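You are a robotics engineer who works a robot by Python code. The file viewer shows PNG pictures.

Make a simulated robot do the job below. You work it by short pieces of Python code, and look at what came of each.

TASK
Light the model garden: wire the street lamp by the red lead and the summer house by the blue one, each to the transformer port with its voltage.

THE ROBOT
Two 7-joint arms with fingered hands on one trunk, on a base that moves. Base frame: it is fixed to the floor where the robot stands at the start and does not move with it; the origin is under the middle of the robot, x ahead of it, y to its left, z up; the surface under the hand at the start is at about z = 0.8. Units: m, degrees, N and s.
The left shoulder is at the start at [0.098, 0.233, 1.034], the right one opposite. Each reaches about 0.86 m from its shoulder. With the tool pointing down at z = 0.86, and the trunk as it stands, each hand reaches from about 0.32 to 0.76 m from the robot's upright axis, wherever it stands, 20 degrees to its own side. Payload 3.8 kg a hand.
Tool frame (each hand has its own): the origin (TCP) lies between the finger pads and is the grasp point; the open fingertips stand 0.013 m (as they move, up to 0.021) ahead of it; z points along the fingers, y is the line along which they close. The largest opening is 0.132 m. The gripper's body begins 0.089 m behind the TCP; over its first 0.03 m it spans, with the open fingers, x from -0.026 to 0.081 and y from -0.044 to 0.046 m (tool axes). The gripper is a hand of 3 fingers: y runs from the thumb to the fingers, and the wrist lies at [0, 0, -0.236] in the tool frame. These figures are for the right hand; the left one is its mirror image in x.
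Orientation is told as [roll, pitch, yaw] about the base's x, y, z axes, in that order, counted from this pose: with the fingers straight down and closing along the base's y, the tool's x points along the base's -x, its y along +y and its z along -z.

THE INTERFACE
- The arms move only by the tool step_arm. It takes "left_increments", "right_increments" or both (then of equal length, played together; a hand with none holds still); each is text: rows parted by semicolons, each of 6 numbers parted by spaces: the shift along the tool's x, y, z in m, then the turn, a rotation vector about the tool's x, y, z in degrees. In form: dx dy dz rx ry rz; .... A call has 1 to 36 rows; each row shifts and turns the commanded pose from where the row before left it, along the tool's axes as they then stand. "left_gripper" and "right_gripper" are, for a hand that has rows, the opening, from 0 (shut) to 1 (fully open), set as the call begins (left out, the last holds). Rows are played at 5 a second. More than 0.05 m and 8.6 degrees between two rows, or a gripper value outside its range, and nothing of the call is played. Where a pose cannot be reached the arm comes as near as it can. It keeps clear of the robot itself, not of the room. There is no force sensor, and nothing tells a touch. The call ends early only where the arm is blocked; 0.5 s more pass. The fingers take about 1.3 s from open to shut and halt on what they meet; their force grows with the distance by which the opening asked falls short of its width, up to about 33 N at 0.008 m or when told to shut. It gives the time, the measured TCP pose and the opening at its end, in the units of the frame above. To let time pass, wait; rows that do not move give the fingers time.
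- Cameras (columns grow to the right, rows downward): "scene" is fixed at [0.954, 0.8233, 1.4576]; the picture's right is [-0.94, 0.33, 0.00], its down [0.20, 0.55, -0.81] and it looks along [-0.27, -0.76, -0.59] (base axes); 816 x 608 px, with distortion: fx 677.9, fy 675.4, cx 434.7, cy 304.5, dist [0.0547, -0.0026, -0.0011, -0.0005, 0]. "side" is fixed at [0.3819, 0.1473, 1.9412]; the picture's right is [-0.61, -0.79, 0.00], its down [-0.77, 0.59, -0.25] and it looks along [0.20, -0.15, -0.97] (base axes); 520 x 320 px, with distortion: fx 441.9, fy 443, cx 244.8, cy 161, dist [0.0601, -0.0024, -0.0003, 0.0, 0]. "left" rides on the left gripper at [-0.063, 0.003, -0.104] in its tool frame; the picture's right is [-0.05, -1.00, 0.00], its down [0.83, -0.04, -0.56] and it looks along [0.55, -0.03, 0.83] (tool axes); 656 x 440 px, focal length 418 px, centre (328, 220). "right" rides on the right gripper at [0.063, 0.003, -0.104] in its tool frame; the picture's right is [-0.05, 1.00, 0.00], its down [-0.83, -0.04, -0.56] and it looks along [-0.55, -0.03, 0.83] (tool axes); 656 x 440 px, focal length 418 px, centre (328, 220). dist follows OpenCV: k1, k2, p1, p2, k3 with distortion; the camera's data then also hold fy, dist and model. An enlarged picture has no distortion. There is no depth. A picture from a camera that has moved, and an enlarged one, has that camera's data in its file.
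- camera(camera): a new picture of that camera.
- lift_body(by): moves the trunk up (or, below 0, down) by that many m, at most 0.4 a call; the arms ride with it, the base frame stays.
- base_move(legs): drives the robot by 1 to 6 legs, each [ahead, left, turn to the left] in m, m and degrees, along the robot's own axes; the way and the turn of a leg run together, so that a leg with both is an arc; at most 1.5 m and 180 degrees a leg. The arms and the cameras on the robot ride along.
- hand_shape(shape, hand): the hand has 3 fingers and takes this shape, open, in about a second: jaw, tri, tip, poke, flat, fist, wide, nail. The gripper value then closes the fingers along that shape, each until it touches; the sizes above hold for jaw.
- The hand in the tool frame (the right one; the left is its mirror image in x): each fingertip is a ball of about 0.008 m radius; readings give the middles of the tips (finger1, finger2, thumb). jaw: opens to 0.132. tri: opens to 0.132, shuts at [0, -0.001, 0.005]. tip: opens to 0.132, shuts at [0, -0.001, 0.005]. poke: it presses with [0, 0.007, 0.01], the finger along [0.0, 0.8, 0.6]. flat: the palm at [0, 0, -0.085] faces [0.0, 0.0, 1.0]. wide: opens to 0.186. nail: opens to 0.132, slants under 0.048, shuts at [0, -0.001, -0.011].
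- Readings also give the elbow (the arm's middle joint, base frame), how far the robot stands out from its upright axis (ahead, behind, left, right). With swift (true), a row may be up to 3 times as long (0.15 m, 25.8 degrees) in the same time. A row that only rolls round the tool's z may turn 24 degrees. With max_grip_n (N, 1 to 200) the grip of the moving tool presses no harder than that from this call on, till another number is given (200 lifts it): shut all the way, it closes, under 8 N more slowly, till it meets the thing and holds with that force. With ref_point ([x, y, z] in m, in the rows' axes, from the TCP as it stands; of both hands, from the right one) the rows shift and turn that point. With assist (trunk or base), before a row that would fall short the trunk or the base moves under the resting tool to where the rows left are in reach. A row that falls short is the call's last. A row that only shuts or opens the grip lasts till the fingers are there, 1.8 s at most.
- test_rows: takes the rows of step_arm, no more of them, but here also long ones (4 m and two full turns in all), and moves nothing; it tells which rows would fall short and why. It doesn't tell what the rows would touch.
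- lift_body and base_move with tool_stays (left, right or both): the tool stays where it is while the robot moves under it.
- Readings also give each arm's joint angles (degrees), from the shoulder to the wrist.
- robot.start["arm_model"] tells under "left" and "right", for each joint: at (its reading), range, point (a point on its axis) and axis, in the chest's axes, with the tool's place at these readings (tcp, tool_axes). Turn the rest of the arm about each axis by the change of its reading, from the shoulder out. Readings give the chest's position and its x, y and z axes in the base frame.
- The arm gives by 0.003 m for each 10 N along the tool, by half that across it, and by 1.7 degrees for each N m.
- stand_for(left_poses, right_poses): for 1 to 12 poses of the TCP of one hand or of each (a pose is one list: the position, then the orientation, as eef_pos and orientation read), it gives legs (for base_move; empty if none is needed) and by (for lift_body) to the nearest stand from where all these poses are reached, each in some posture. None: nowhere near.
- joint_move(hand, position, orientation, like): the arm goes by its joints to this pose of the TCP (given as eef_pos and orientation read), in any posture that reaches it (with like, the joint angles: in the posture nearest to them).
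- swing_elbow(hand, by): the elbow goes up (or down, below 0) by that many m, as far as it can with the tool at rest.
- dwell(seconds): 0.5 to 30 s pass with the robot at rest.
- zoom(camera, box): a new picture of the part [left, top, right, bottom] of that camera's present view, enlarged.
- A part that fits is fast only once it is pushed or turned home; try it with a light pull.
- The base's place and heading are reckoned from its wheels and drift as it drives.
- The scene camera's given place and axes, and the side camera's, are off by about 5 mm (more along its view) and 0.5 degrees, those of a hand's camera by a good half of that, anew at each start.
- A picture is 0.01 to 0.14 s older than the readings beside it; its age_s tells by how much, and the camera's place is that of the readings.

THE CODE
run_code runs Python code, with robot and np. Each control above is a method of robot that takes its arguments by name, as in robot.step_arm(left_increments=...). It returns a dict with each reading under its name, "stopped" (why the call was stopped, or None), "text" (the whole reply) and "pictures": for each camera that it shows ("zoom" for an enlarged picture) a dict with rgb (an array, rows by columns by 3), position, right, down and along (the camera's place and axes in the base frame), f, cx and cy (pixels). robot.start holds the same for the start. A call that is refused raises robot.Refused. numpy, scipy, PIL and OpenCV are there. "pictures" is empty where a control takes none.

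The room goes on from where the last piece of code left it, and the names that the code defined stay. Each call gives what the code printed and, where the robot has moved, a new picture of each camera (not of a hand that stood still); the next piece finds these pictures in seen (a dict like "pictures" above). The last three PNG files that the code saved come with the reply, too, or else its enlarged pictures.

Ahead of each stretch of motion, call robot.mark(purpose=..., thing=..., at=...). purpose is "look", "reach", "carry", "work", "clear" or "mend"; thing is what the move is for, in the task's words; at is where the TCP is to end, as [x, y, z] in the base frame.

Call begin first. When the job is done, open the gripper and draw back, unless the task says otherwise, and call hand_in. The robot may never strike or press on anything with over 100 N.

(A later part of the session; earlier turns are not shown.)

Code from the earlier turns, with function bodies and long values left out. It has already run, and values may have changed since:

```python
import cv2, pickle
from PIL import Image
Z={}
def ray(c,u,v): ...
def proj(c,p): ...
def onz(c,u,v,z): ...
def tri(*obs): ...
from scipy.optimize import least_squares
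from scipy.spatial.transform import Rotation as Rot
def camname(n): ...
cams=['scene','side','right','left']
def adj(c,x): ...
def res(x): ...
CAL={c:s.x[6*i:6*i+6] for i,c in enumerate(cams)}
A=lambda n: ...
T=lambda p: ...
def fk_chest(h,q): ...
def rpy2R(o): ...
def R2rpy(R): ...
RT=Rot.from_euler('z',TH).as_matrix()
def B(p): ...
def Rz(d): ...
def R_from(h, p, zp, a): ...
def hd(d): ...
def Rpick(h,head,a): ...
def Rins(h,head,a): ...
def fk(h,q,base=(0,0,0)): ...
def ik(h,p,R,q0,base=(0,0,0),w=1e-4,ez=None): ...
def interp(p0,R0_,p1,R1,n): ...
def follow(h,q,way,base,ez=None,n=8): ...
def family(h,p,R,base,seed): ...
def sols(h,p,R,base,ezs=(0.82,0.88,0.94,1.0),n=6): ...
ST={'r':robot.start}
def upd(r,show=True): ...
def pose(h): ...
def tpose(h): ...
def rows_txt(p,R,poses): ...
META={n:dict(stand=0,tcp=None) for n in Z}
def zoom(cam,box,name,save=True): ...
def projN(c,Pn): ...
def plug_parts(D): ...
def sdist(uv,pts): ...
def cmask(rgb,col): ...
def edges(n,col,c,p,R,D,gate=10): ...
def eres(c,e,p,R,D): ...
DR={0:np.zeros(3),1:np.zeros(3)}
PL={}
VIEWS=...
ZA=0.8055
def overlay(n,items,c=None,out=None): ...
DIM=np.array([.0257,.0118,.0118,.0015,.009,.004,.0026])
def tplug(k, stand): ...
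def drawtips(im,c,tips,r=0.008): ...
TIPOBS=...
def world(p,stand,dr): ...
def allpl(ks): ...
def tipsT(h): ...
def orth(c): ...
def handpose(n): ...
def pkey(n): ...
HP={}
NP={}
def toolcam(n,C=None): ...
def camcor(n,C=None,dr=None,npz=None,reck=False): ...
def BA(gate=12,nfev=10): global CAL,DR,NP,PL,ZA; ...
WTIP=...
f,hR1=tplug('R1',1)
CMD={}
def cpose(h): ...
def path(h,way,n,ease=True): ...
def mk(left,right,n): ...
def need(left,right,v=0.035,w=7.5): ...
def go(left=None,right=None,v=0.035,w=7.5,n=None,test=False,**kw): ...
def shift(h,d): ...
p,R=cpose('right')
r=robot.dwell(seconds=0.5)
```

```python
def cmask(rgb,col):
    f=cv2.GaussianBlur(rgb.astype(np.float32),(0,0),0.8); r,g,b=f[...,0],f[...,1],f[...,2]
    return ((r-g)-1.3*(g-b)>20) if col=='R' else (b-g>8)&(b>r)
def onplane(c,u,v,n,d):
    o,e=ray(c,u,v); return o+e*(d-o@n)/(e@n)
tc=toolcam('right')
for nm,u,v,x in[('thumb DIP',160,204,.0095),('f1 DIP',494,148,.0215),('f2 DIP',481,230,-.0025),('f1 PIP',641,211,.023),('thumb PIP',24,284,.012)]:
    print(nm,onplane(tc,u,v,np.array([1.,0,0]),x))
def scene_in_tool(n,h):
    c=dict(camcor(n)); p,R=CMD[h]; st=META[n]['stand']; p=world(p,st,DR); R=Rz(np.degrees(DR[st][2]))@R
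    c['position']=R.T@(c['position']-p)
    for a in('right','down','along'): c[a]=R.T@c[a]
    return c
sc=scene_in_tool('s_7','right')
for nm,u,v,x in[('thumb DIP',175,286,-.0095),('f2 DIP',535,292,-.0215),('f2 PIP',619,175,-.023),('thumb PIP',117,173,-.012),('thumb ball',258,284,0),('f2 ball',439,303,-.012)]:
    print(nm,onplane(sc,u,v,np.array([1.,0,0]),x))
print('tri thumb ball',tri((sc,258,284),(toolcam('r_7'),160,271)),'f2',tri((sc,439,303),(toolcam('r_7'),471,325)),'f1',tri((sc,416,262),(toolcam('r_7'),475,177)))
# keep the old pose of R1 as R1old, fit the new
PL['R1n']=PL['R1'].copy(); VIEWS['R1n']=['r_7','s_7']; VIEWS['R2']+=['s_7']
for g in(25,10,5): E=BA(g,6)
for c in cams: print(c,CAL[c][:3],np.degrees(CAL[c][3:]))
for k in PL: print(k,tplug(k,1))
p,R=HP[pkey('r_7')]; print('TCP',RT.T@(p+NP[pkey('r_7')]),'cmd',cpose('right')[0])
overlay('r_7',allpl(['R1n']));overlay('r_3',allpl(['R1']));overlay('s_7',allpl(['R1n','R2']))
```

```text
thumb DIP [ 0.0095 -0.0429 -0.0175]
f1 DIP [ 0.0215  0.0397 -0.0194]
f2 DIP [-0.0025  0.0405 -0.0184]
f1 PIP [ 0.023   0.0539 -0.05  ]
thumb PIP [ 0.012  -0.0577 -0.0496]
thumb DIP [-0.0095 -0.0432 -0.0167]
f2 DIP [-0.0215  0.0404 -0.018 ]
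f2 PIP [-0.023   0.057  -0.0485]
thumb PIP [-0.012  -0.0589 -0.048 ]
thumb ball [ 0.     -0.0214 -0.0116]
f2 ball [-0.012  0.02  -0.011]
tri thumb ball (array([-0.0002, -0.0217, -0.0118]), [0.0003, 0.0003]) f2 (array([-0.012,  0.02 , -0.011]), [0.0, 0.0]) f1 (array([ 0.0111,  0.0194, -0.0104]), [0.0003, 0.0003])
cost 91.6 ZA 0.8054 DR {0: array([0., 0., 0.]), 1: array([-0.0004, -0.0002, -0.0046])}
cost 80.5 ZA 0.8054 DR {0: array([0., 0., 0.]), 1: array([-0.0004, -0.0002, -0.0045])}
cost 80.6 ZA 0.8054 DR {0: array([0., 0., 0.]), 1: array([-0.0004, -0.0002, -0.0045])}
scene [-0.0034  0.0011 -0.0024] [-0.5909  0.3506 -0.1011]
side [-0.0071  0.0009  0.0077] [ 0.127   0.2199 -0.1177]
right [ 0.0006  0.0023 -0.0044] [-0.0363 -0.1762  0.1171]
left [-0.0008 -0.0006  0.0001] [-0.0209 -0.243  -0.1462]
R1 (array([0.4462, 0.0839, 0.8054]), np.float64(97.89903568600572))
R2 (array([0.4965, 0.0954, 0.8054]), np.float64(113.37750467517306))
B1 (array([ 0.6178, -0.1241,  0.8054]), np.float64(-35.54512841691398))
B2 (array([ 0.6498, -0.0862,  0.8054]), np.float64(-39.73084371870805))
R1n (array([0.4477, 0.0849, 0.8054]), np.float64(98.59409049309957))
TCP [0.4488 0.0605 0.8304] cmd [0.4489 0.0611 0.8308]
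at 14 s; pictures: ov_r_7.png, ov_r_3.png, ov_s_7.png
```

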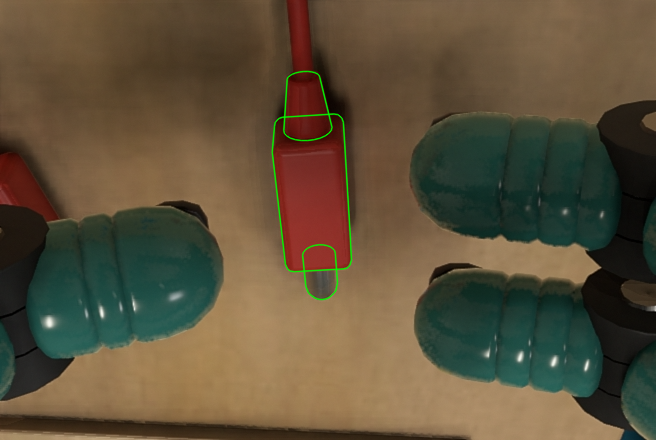

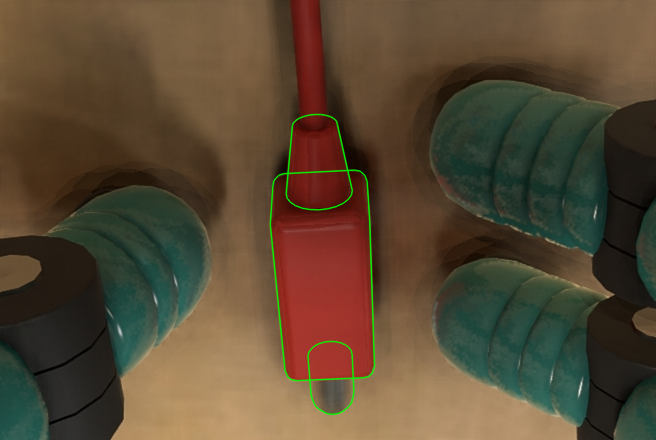

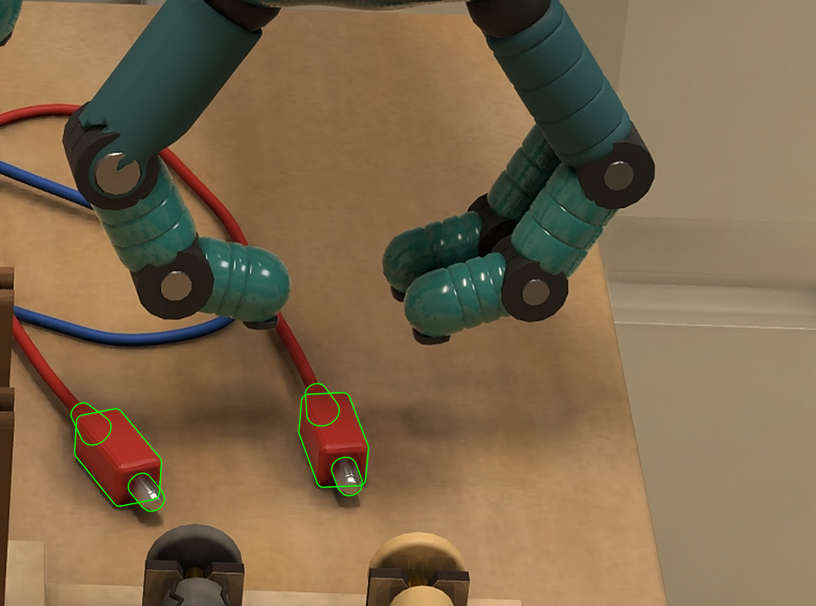

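```python
ZT=ZA-0.0059
def grasp_pose(h,f,head,lean,back=0.008,ball=0.0085,side=0.0,zt=-0.011):
    # TCP pose with the front fingertip 'back' behind the plug's face, the rear one 'ball' over the table
    R=Rpick(h,head,lean); sx=-1 if h=='right' else 1
    front=R@np.array([sx*0.012,0,zt]); rear=R@np.array([-sx*0.012,0,zt])
    p=f-(back+front@hd(head))*hd(head)+side*R[:,1]; p[2]=ZT+ball-rear[2]
    return p,R
f,hR1=tplug('R1n',1)
g,Rg=grasp_pose('right',f,hR1,3,side=0.003); print(g)
r=go(right=[(g+[0,0,0.012],Rg),(g,Rg)],right_gripper=0.15,v=0.008)
zoom('scene',[495,215,565,285],'s_8');zoom('right',[190,110,470,320],'r_8')
```

```text
[0.4476 0.0653 0.7976]
rows 5 stopped None t 14.9
right T [0.4468 0.0656 0.7976] read-cmd mm [-0.8  0.3 -0. ] deg [ 0.3  0.1 -0.2] w 0.0191 q [115.  29. -70. 103.  87. -92. -90.] elb [ 0.46 -0.25  1.01]
   tips [[0.0125, 0.0178, -0.011], [-0.0119, 0.0185, -0.0114], [0.0007, -0.0188, -0.0119]]
at 15 s; pictures: scene, right, side, s_8.png, r_8.png
```

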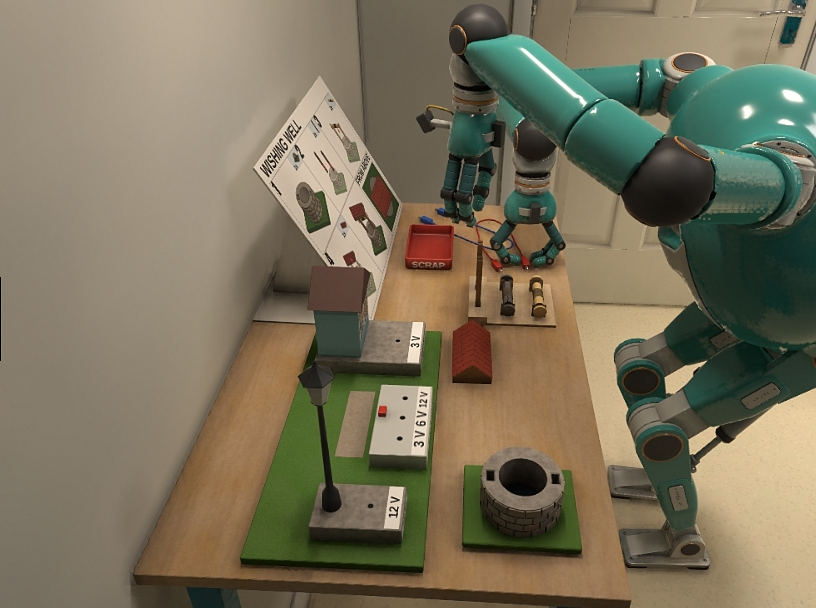

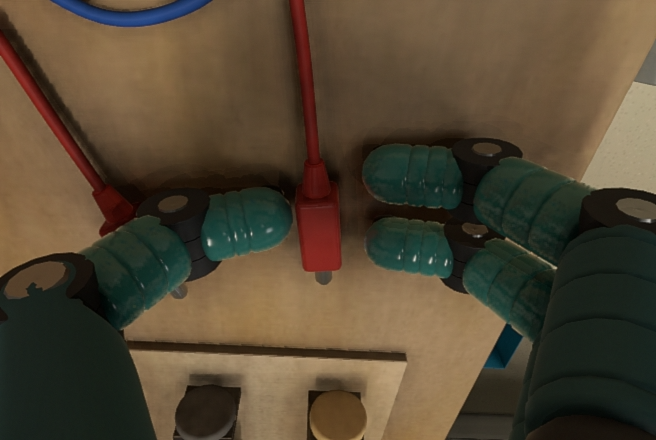

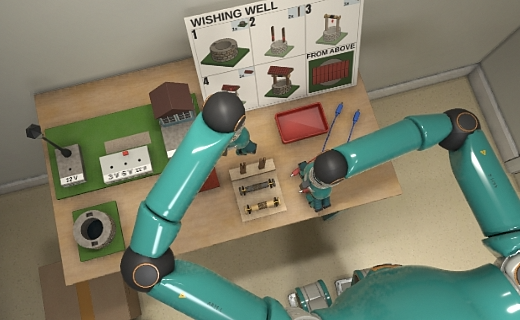

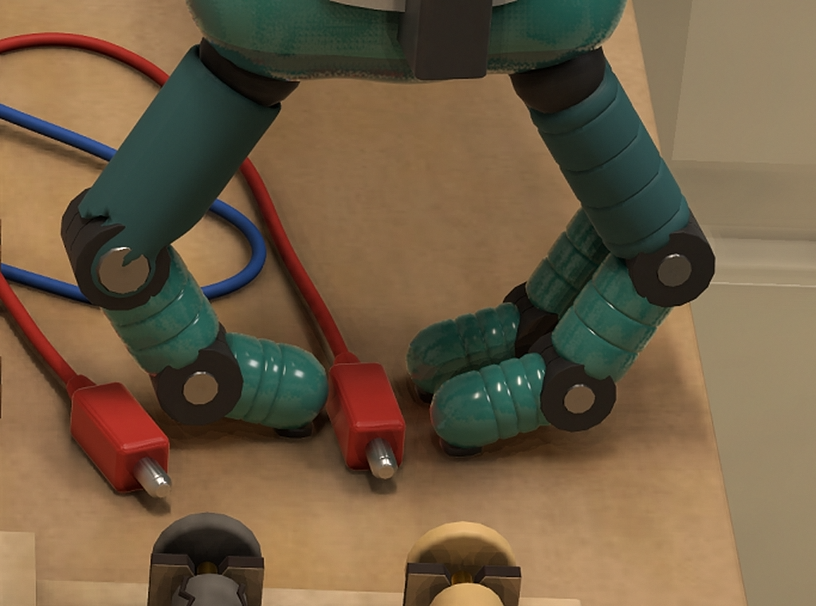

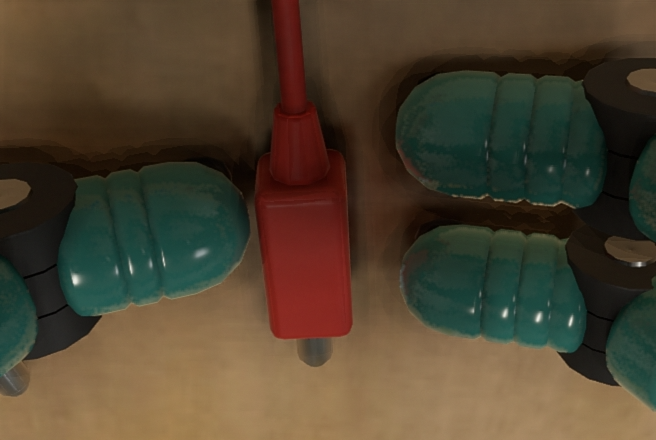

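```python
def fitplug(col,views,p0,R0,sp=0.003,sr=5,gates=(25,10,5),Rprior=None):
    # views: list of (name, camera dict); returns the plug's pose in the cameras' frame
    p,R=np.array(p0,float),R0.copy(); sp=np.ones(3)*sp; sr=np.radians(np.ones(3)*sr)
    for g in gates:
        E=[(c,edges(n,col,c,p,R,DIM,g)) for n,c in views]; E=[(c,e) for c,e in E if len(e)>10]
        def res(x):
            r=[]; Rx=R0@Rot.from_rotvec(x[3:]).as_matrix()
            for c,e in E:
                v=eres(c,e,p0+x[:3],Rx,DIM)/0.0001
                r+=list(np.sign(v)*np.sqrt(2*(np.sqrt(1+v*v)-1))*np.sqrt(20/len(e)))
            return np.r_[r,x[:3]/sp,x[3:]/sr]
        s=least_squares(res,np.r_[p-p0,Rot.from_matrix(R0.T@R).as_rotvec()],x_scale=[1e-3]*3+[.02]*3)
        p,R=p0+s.x[:3],R0@Rot.from_rotvec(s.x[3:]).as_matrix()
    sd=np.sqrt(np.diag(np.linalg.inv(s.jac.T@s.jac)))
    print('fit cost',round(s.cost,1),'sd mm',(sd[:3]*1000).round(2),'deg',np.degrees(sd[3:]).round(1))
    return p,R
p,R=cpose('right'); pp,RR=R.T@(f-p),R.T@Rz(hR1)
q,Q=fitplug('R',[('r_8',toolcam('r_8'))],pp,RR,sr=[.5,.5,4])
print('expected',pp,'found',q,np.degrees(Rot.from_matrix(RR.T@Q).as_rotvec()))
NT=np.array([[.012,.018,-.011],[-.012,.018,-.011],[0,-.0188,-.0118]])
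print('tips in plug frame',(NT-q)@Q)
overlay('r_8',[(q,Q)],toolcam('r_8'));
```

```text
fit cost 5.4 sd mm [0.26 0.05 0.35] deg [0.4 0.5 0.2]
expected [-0.0198 -0.003  -0.0067] found [-0.0196 -0.0028 -0.0072] [0.1303 0.0566 0.0599]
tips in plug frame [[-0.0317  0.0208  0.0021]
 [-0.0078  0.0208  0.0033]
 [-0.0198 -0.016   0.0036]]
at 15 s; pictures: ov_r_8.png
```

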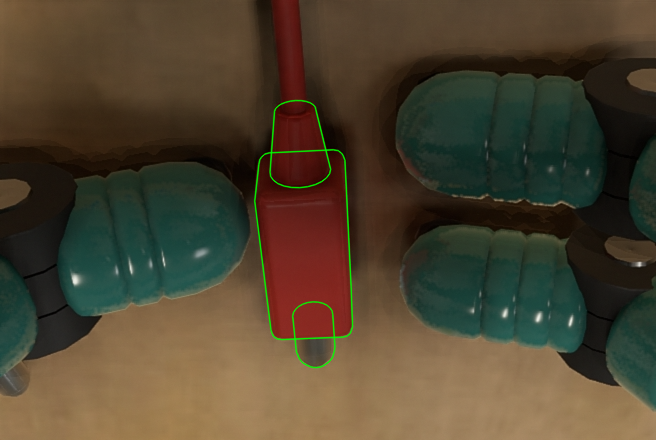

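```python
p,R=cpose('right')
r=go(right=[(p-0.002*R[:,1]+[0,0,-0.0005],R)],right_gripper=0.0,max_grip_n=12,n=5)
zoom('scene',[495,215,565,285],'s_9');zoom('right',[190,110,470,320],'r_9')
q,Q=fitplug('R',[('r_9',toolcam('r_9'))],q+[0,.002,0],Q,sr=[8,4,6])
print(q,np.degrees(Rot.from_matrix(RR.T@Q).as_rotvec()));print((np.array(r['right_fingertips'])-q)@Q)
overlay('r_9',[(q,Q)],toolcam('r_9'));
```

```text
rows 5 stopped None t 16.3
right T [0.4482 0.0667 0.796 ] read-cmd mm [-1.4  1.1 -1.1] deg [ 0.3  0.  -0.2] w 0.0075 q [115.  28. -70. 102.  87. -92. -90.] elb [ 0.46 -0.24  1.01]
   tips [[0.0119, 0.0093, -0.012], [-0.0114, 0.0109, -0.0108], [0.0002, -0.0111, -0.0126]]
fit cost 34.1 sd mm [0.39 0.12 0.43] deg [1.1 2.  0.3]
[-0.0207 -0.0016 -0.0081] [-1.3687 -4.2593 -4.3963]
[[-0.0332  0.0083  0.0049]
 [-0.0101  0.0117  0.0032]
 [-0.02   -0.0112  0.0047]]
at 16 s; pictures: scene, right, side, s_9.png, r_9.png, ov_r_9.png
```

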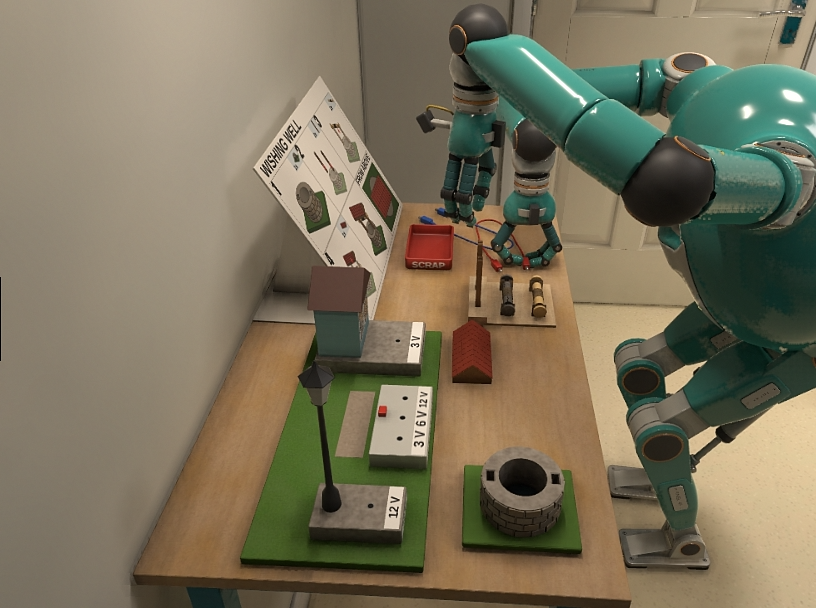

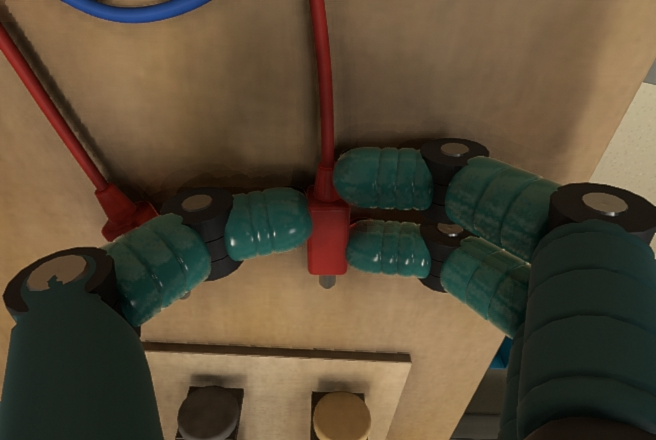

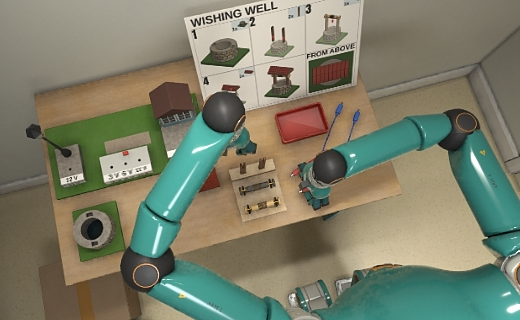

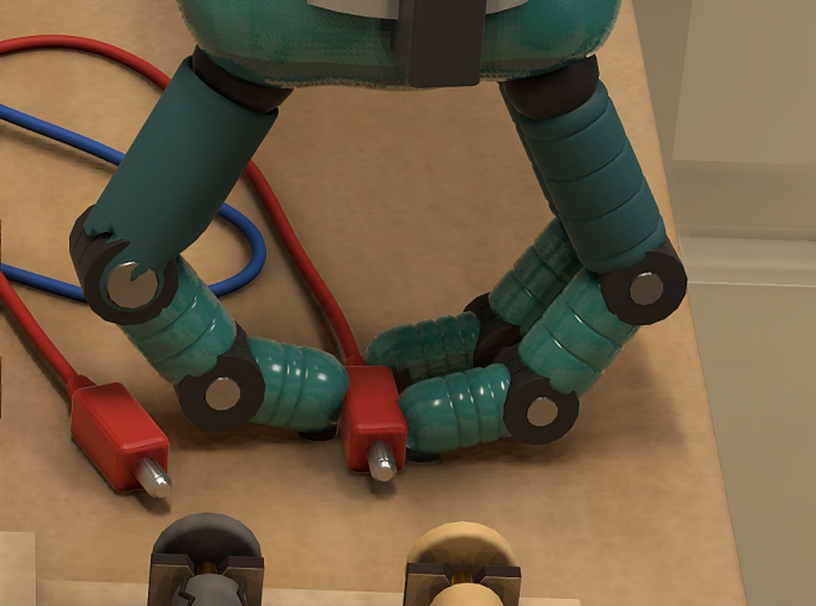

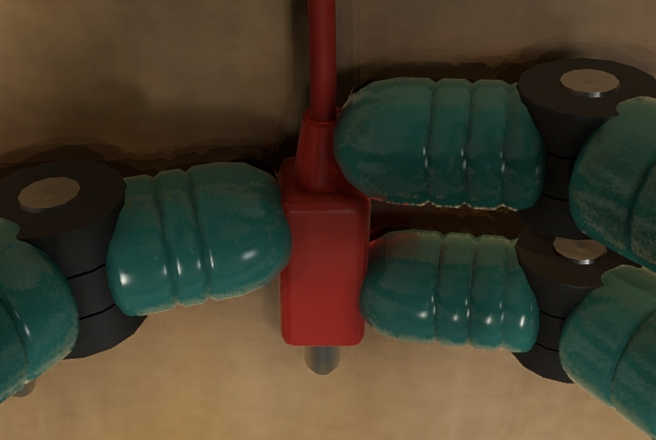

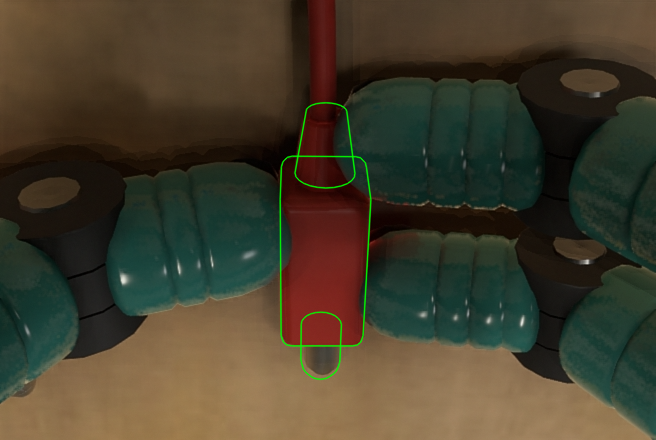

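```python
robot.mark(purpose='carry',thing='red lead',at=list(B([0.44,-0.22,0.85])))
r=go(right=shift('right',[0,-0.003,0.035]),v=0.008)
zoom('scene',[490,200,570,280],'s_10');zoom('right',[190,110,470,320],'r_10')
```

```text
rows 6 stopped None t 17.8
right T [0.4482 0.0633 0.83  ] read-cmd mm [-1.4  0.7 -2.1] deg [ 0.3  0.  -0.2] w 0.0071 q [118.  30. -68. 103.  91. -94. -90.] elb [ 0.46 -0.25  1.03]
   tips [[0.0119, 0.0093, -0.012], [-0.0114, 0.0109, -0.0108], [0.0002, -0.0111, -0.0126]]
at 18 s; pictures: scene, right, side, s_10.png, r_10.png
```

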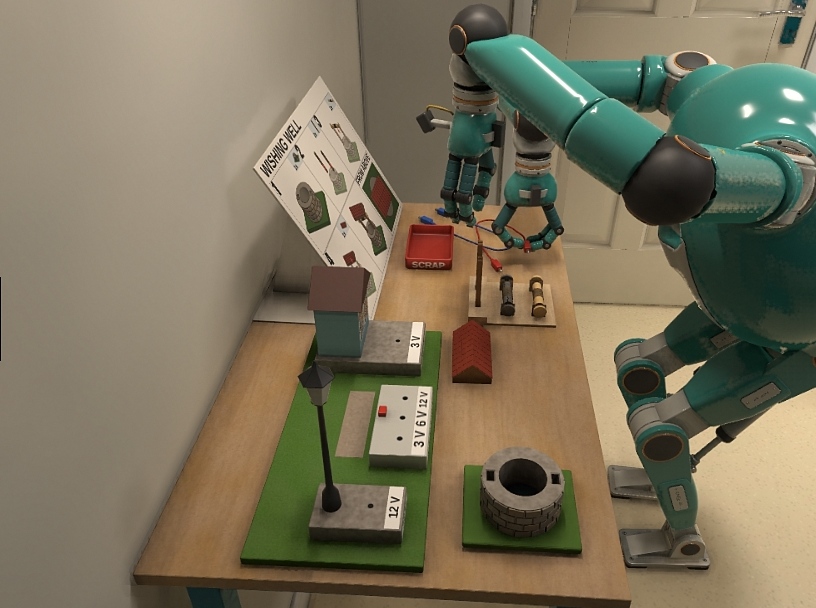

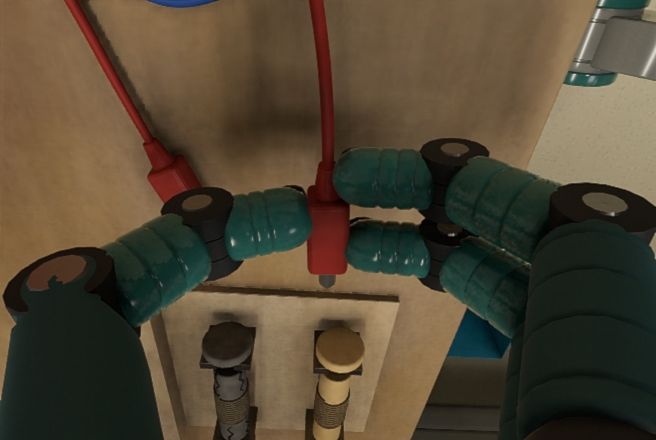

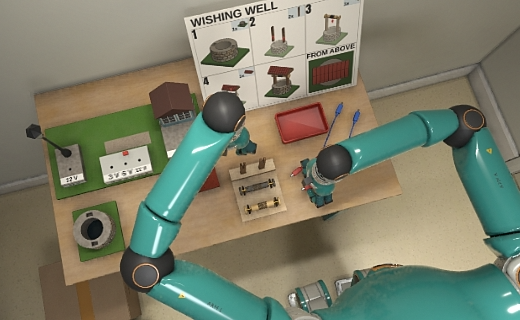

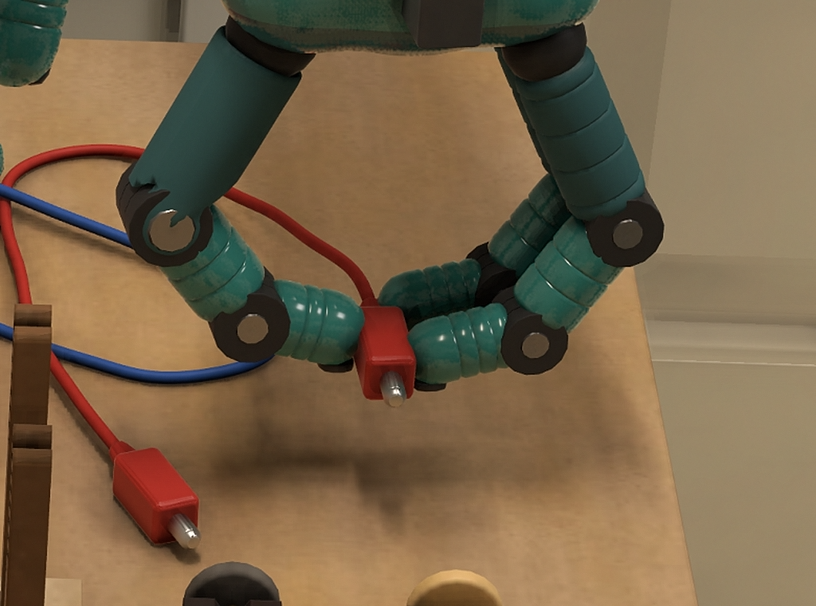

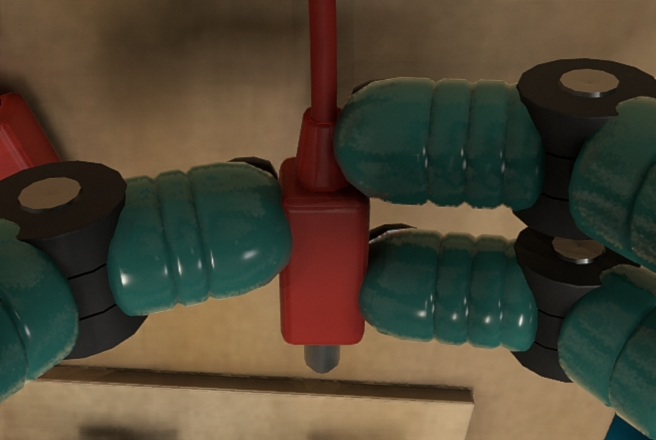

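```python
fB1,hB1=tplug('B1',1)
# B1 is only laid aside: camera on the pin side, pinch centred on the body
gB=fB1-0.013*hd(hB1); RB=Rpick('left',hB1+180,0); gB[2]=ZT+0.0085-0.011
way_r=[([0.442,-0.03,0.885],Rpick('right',110,3)),([0.445,-0.15,0.875],Rpick('right',128,3)),([0.455,-0.228,0.83],Rpick('right',140,3))]
way_l=[([0.57,0.14,0.99],Rpick('left',152,0)),([0.60,-0.04,0.92],Rpick('left',147,0)),(gB+[0,0,0.04],RB)]
r=go(way_l,way_r,test=True)
```

```text
15 every row is in reach
left fingertips at the last pose, as now bent (base frame): [[0.538, -0.341, 0.829], [0.526, -0.321, 0.829], [0.492, -0.356, 0.83]]
right fingertips at the last pose, as now bent (base frame): [[0.326, -0.402, 0.839], [0.315, -0.381, 0.839], [0.341, -0.381, 0.841]]
at 18 s; pictures: scene, side
```

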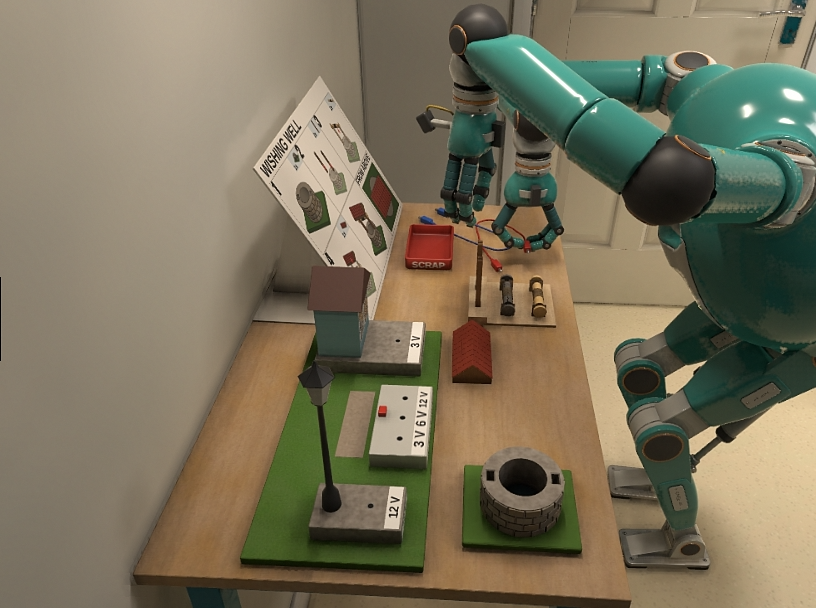

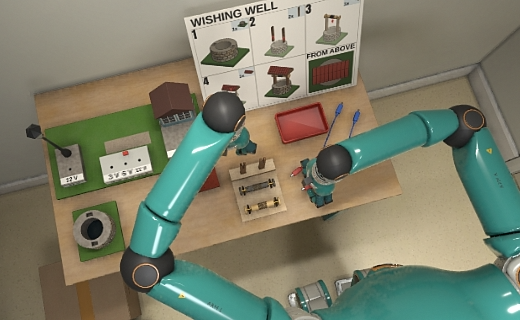

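```python
robot.mark(purpose='reach',thing='blue lead',at=list(B(gB)))
ST['r']=robot.hand_shape(shape='nail',hand='left')
robot.mark(purpose='carry',thing='red lead',at=list(B(way_r[-1][0])))
r=go(way_l,way_r,left_gripper=0.14,n=17)
zoom('left',[190,60,470,300],'l_11'); zoom('side',[280,90,410,220],'d_11'); zoom('scene',[410,160,570,290],'s_11')
```

```text
rows 17 stopped None t 22.7
left T [ 0.6032 -0.1173  0.8351] read-cmd mm [-4.  -0.8 -1.9] deg [0.6 0.5 0.1] w 0.0178 q [127.  19. -79.  57. -83.  91. -60.] elb [0.46 0.14 1.07]
   tips [[-0.0111, 0.0168, -0.0111], [0.0122, 0.0161, -0.0111], [0.0001, -0.019, -0.0121]]
right T [ 0.4544 -0.2289  0.8272] read-cmd mm [-0.6 -0.9 -2.8] deg [ 0.2 -0.1 -0.2] w 0.0071 q [  93.   79.  -50.  128.   98.  -95. -158.] elb [ 0.34 -0.5   1.03]
   tips [[0.0119, 0.0093, -0.012], [-0.0114, 0.0109, -0.0108], [0.0002, -0.0111, -0.0126]]
at 23 s; pictures: scene, right, left, side, l_11.png, d_11.png, s_11.png
```

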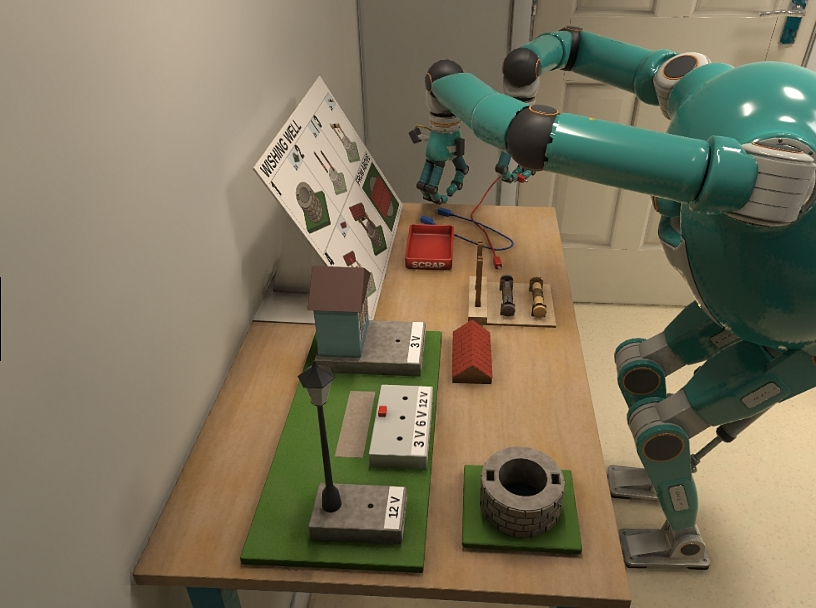

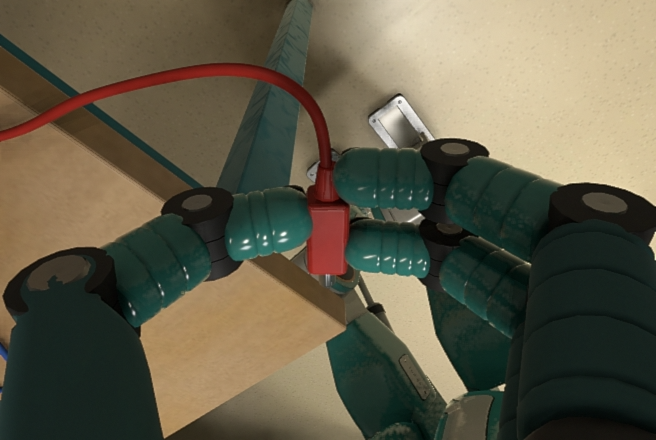

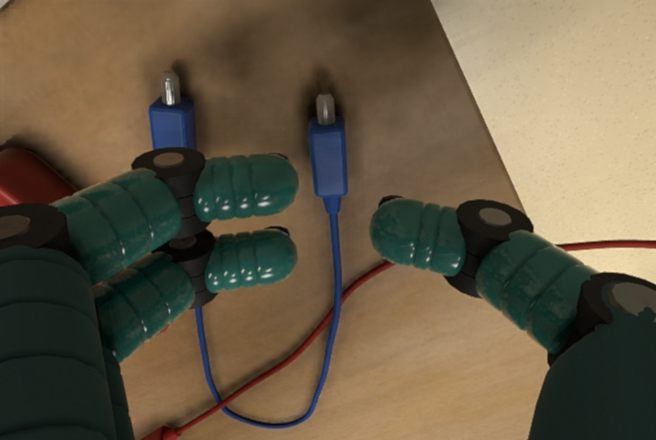

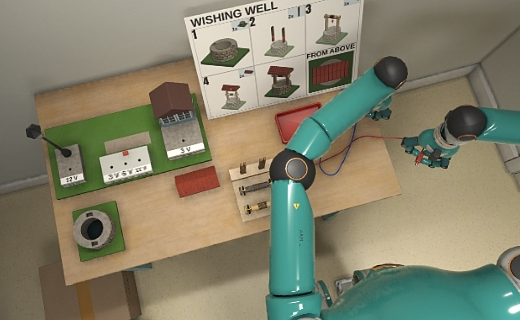

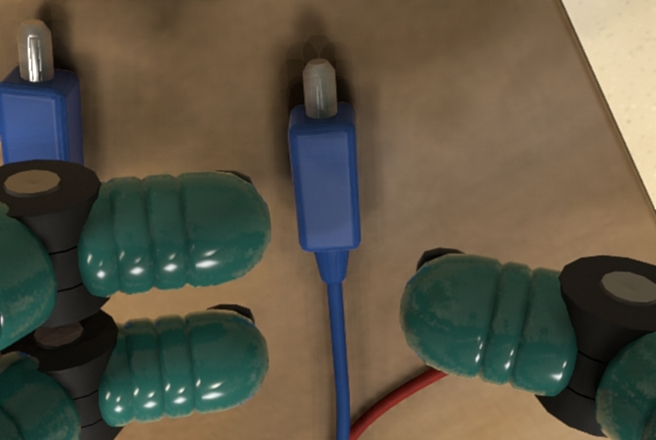

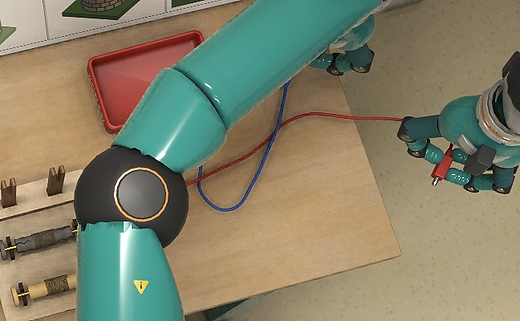

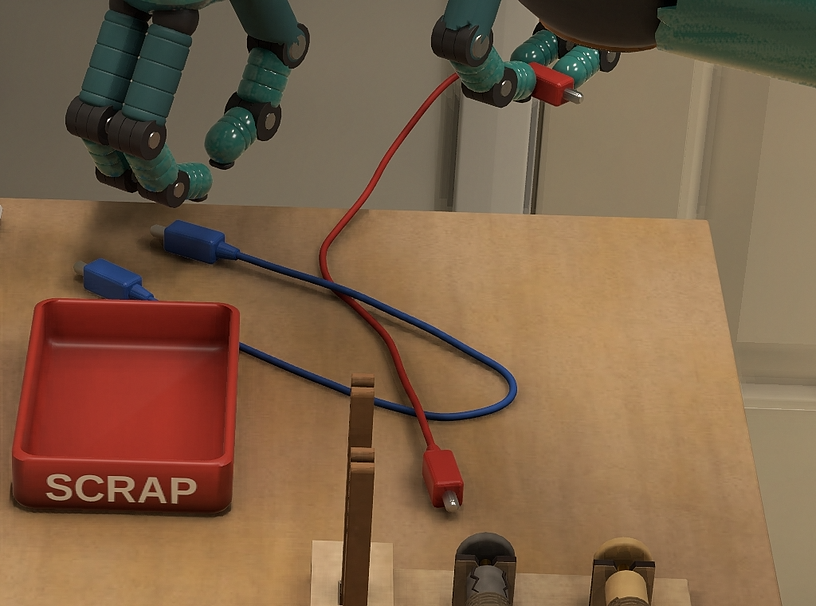

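```python
zoom('scene',[405,165,485,235],'s_11b')
PL['B1n']=PL['B1'].copy(); VIEWS['B1n']=['l_11','s_11b']; VIEWS['B2']=['r_blue2','d_blueplugs','r_1']
Image.fromarray(drawtips(Z['l_11']['rgb'].copy(),toolcam('l_11'),META['l_11']['tips']['left'])).save('l_11t.png')
TIPOBS+=[('l_11','left',0,209,231),('l_11','left',1,214,360),('l_11','left',2,460,313),('r_7','right',2,160,271),('r_7','right',1,471,325),('r_7','right',0,475,177)]
WTIP+=[('s_7','r_7',2,258,284),('s_7','r_7',1,439,303),('s_7','r_7',0,416,262),('s_11','l_11',2,225,143)]
for g in(25,10,5): E=BA(g,6)
for c in cams: print(c,CAL[c][:3],np.degrees(CAL[c][3:]))
for k in PL: print(k,tplug(k,1))
p,R=HP[pkey('l_11')]; print('TCP',RT.T@p,RT.T@(p+NP[pkey('l_11')]),'cmd',cpose('left')[0])
im=overlay('l_11',allpl(['B1n','B2']));Image.fromarray(drawtips(im,toolcam('l_11'),META['l_11']['tips']['left'])).save('ov_l_11.png')
overlay('s_11b',allpl(['B1n','B2']));
```

```text
cost 116.1 ZA 0.8058 DR {0: array([0., 0., 0.]), 1: array([-0.0007, -0.0011, -0.0028])}
cost 108.3 ZA 0.8057 DR {0: array([0., 0., 0.]), 1: array([-0.0007, -0.001 , -0.0029])}
cost 109.6 ZA 0.8057 DR {0: array([0., 0., 0.]), 1: array([-0.0006, -0.001 , -0.0029])}
scene [-0.0024 -0.0004 -0.0028] [-0.5731  0.3955 -0.1633]
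side [-0.0069  0.0003  0.0072] [ 0.1541  0.2153 -0.1661]
right [ 0.0001  0.0028 -0.0043] [ 0.0377 -0.1025  0.1523]
left [-0.0003 -0.0006 -0.0001] [-0.0398 -0.3296 -0.1291]
R1 (array([0.4463, 0.0841, 0.8057]), np.float64(97.82359749458568))
R2 (array([0.4965, 0.0955, 0.8057]), np.float64(113.24719316504535))
B1 (array([ 0.6172, -0.124 ,  0.8057]), np.float64(-35.656853271334775))
B2 (array([ 0.6492, -0.0862,  0.8057]), np.float64(-39.86017314829234))
R1n (array([0.4477, 0.0852, 0.8057]), np.float64(98.49128828148487))
B1n (array([ 0.6171, -0.1236,  0.8057]), np.float64(-28.61749779132335))
TCP [ 0.6037 -0.1169  0.8349] [ 0.6047 -0.1175  0.8344] cmd [ 0.6072 -0.1165  0.837 ]
at 23 s; pictures: l_11t.png, ov_l_11.png, ov_s_11b.png
```

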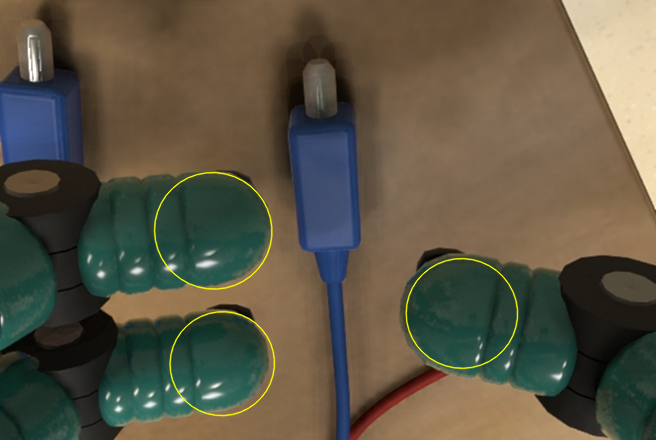

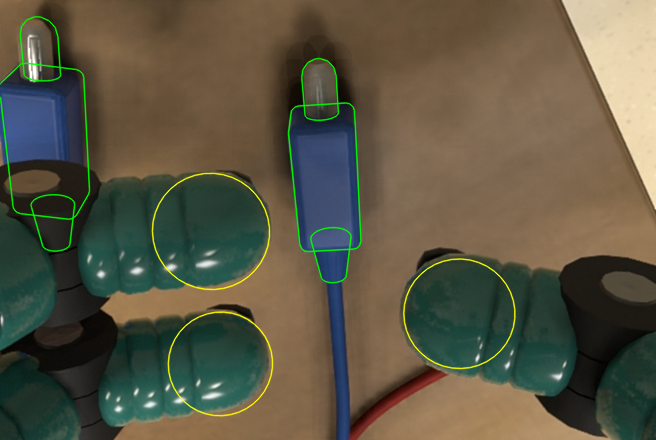

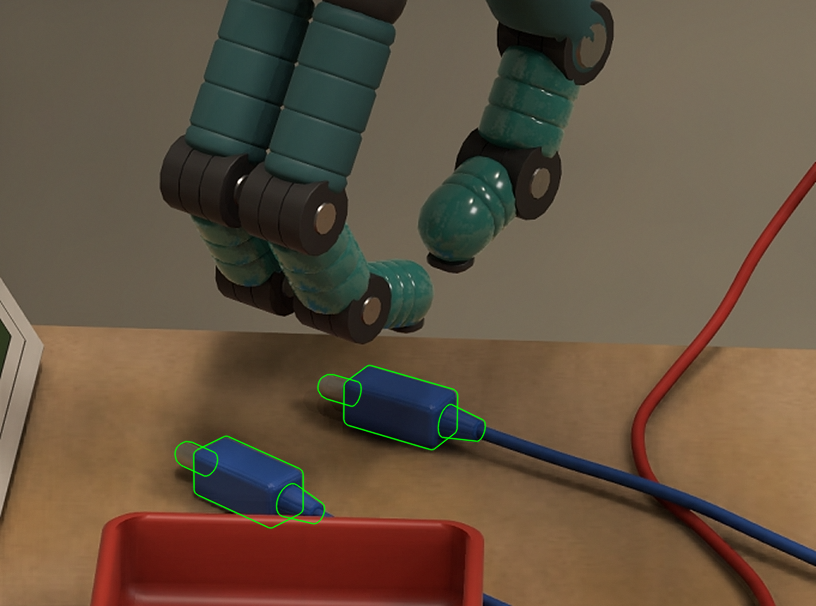

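```python
def sync(h,n):
    k=pkey(n); p,R=HP.get(k) or handpose(n); CMD[h]=(p+NP.get(k,0),R)
sync('left','l_11'); ZT=ZA-0.0059
fB1,hB1=tplug('B1n',1)
RB=Rpick('left',hB1+180,0); gB=fB1-0.016*hd(hB1)-0.001*RB[:,1]; gB[2]=ZT+0.0085-0.0112
robot.mark(purpose='reach',thing='blue lead',at=list(B(gB)))
r=go(left=[(gB+[0,0,0.016],RB),(gB,RB)],v=0.009)
zoom('left',[190,110,470,320],'l_12'); zoom('scene',[405,175,485,245],'s_12')
p,R=cpose('left'); pp,RR=R.T@(fB1-p),R.T@Rz(hB1)
q,Q=fitplug('B',[('l_12',toolcam('l_12'))],pp,RR,sr=[.5,.5,4])
print('expected',pp,'found',q,np.degrees(Rot.from_matrix(RR.T@Q).as_rotvec()));print((np.array(r['left_fingertips'])-q)@Q)
overlay('l_12',[(q,Q)],toolcam('l_12'));
```

```text
rows 6 stopped None t 24.4
left T [ 0.6018 -0.1169  0.798 ] read-cmd mm [-0.8 -0.1  0.9] deg [-0.4  0.1 -0.3] w 0.0181 q [124.  20. -80.  60. -85.  86. -52.] elb [0.46 0.15 1.05]
   tips [[-0.0111, 0.0168, -0.0111], [0.0122, 0.0161, -0.0111], [0.0001, -0.019, -0.0121]]
fit cost 9.6 sd mm [0.23 0.06 0.39] deg [0.4 0.5 0.2]
expected [-0.016   0.001  -0.0086] found [-0.0159  0.001  -0.0095] [-0.0029 -0.2218  0.4629]
[[-0.0047  0.0159  0.0016]
 [-0.028   0.0153  0.0017]
 [-0.0161 -0.0199  0.0026]]
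at 24 s; pictures: scene, left, side, l_12.png, s_12.png, ov_l_12.png
```

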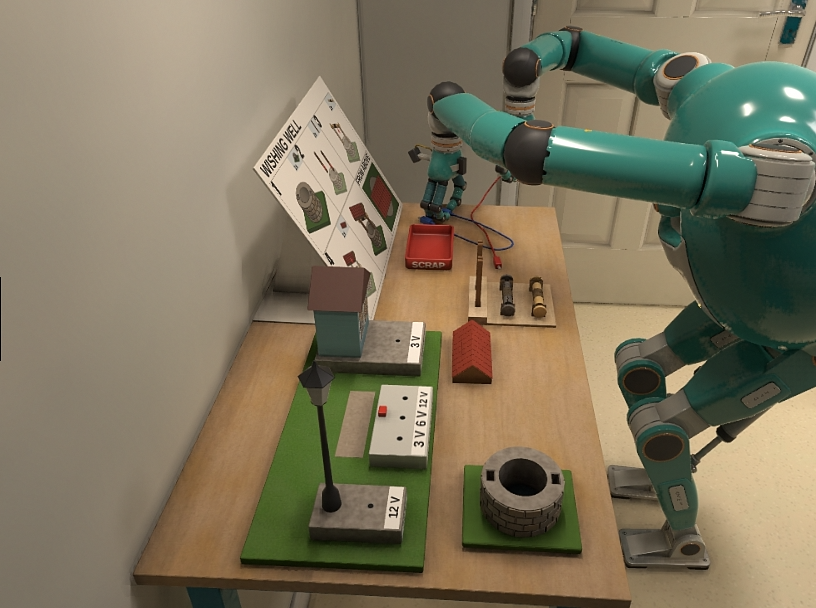

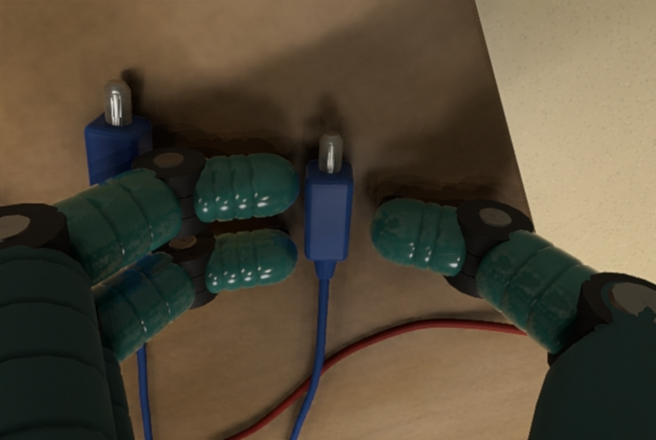

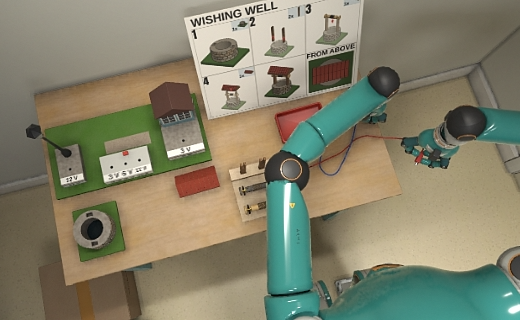

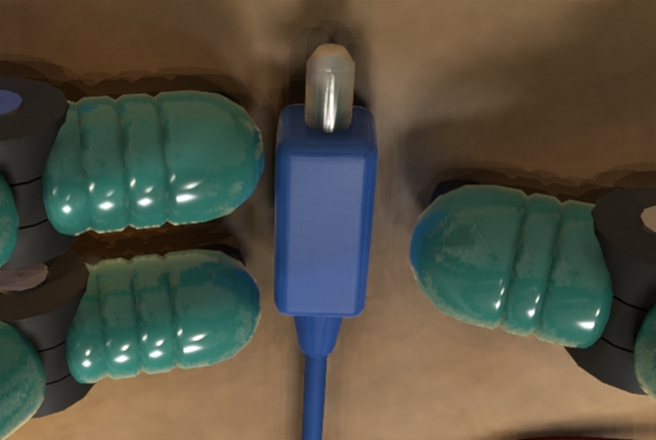

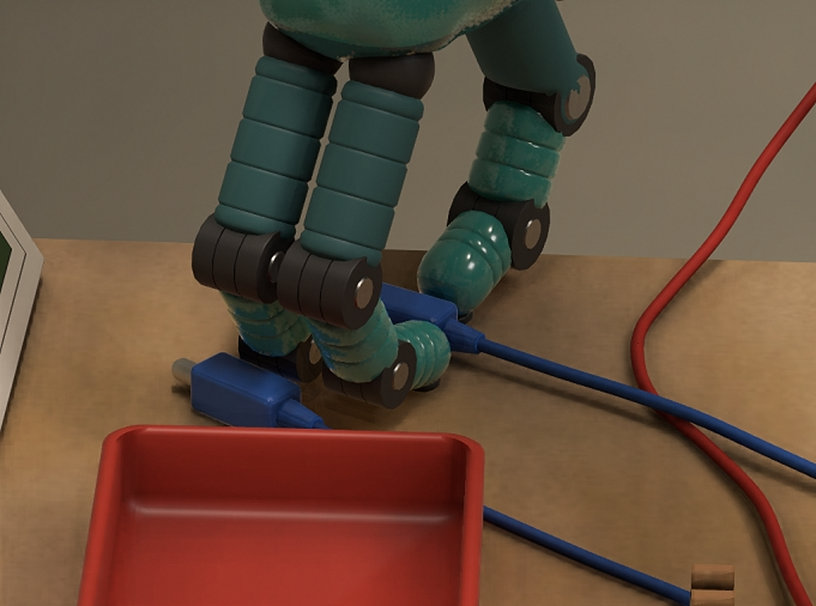

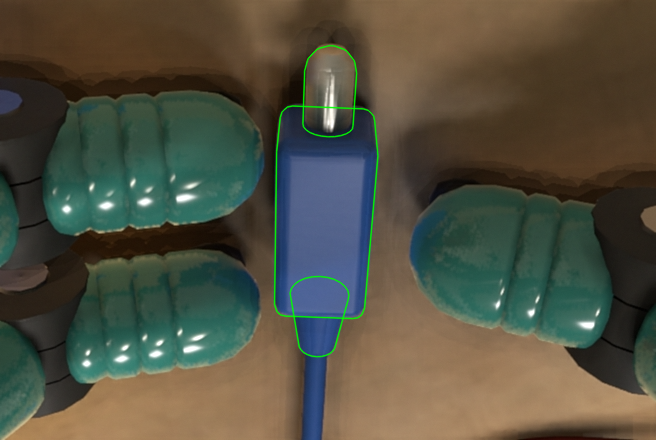

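```python
p,R=cpose('left')
r=go(left=[(p+0.0015*R[:,1],R)],left_gripper=0.0,max_grip_n=10,n=4)
zoom('left',[190,110,470,320],'l_13')
RBp=Rpick('left',148,0); put=np.array([0.432,-0.085,p[2]+0.0005])
way=[(p+[-0.002,0.002,0.03],R),([0.57,-0.09,0.875],R),([0.50,-0.07,0.89],R),([0.445,-0.078,0.86],RBp),(put+[0,0,0.02],RBp)]
if 0.004<r['left_width']<0.012:
    t=go(left=way,test=True,v=0.022)
    if 'every row is in reach' in t['text']:
        robot.mark(purpose='carry',thing='blue lead',at=list(B(put)))
        r=go(left=way,v=0.022)
        zoom('scene',[410,160,570,290],'s_14')
```

```text
rows 4 stopped None t 26.0
left T [ 0.6047 -0.1143  0.7962] read-cmd mm [ 1.4  1.2 -0.9] deg [-0.4  0.1 -0.3] w 0.0083 q [124.  20. -80.  60. -85.  86. -52.] elb [0.46 0.15 1.05]
   tips [[-0.0115, 0.0114, -0.0108], [0.0121, 0.0109, -0.0109], [0.0001, -0.013, -0.0125]]
17 every row is in reach
left fingertips at the last pose, as now bent (base frame): [[0.382, -0.249, 0.827], [0.368, -0.23, 0.827], [0.356, -0.253, 0.829]]
rows 17 stopped None t 29.8
left T [ 0.4331 -0.0837  0.8157] read-cmd mm [ 1.1  1.3 -1.9] deg [-0.4 -0.1 -0.3] w 0.0083 q [126.  33. -80. 107. -84.  84. -20.] elb [0.47 0.21 1.07]
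   tips [[-0.0115, 0.0114, -0.0108], [0.0121, 0.0109, -0.0109], [0.0001, -0.013, -0.0125]]
at 30 s; pictures: scene, left, side, l_13.png, s_14.png
```

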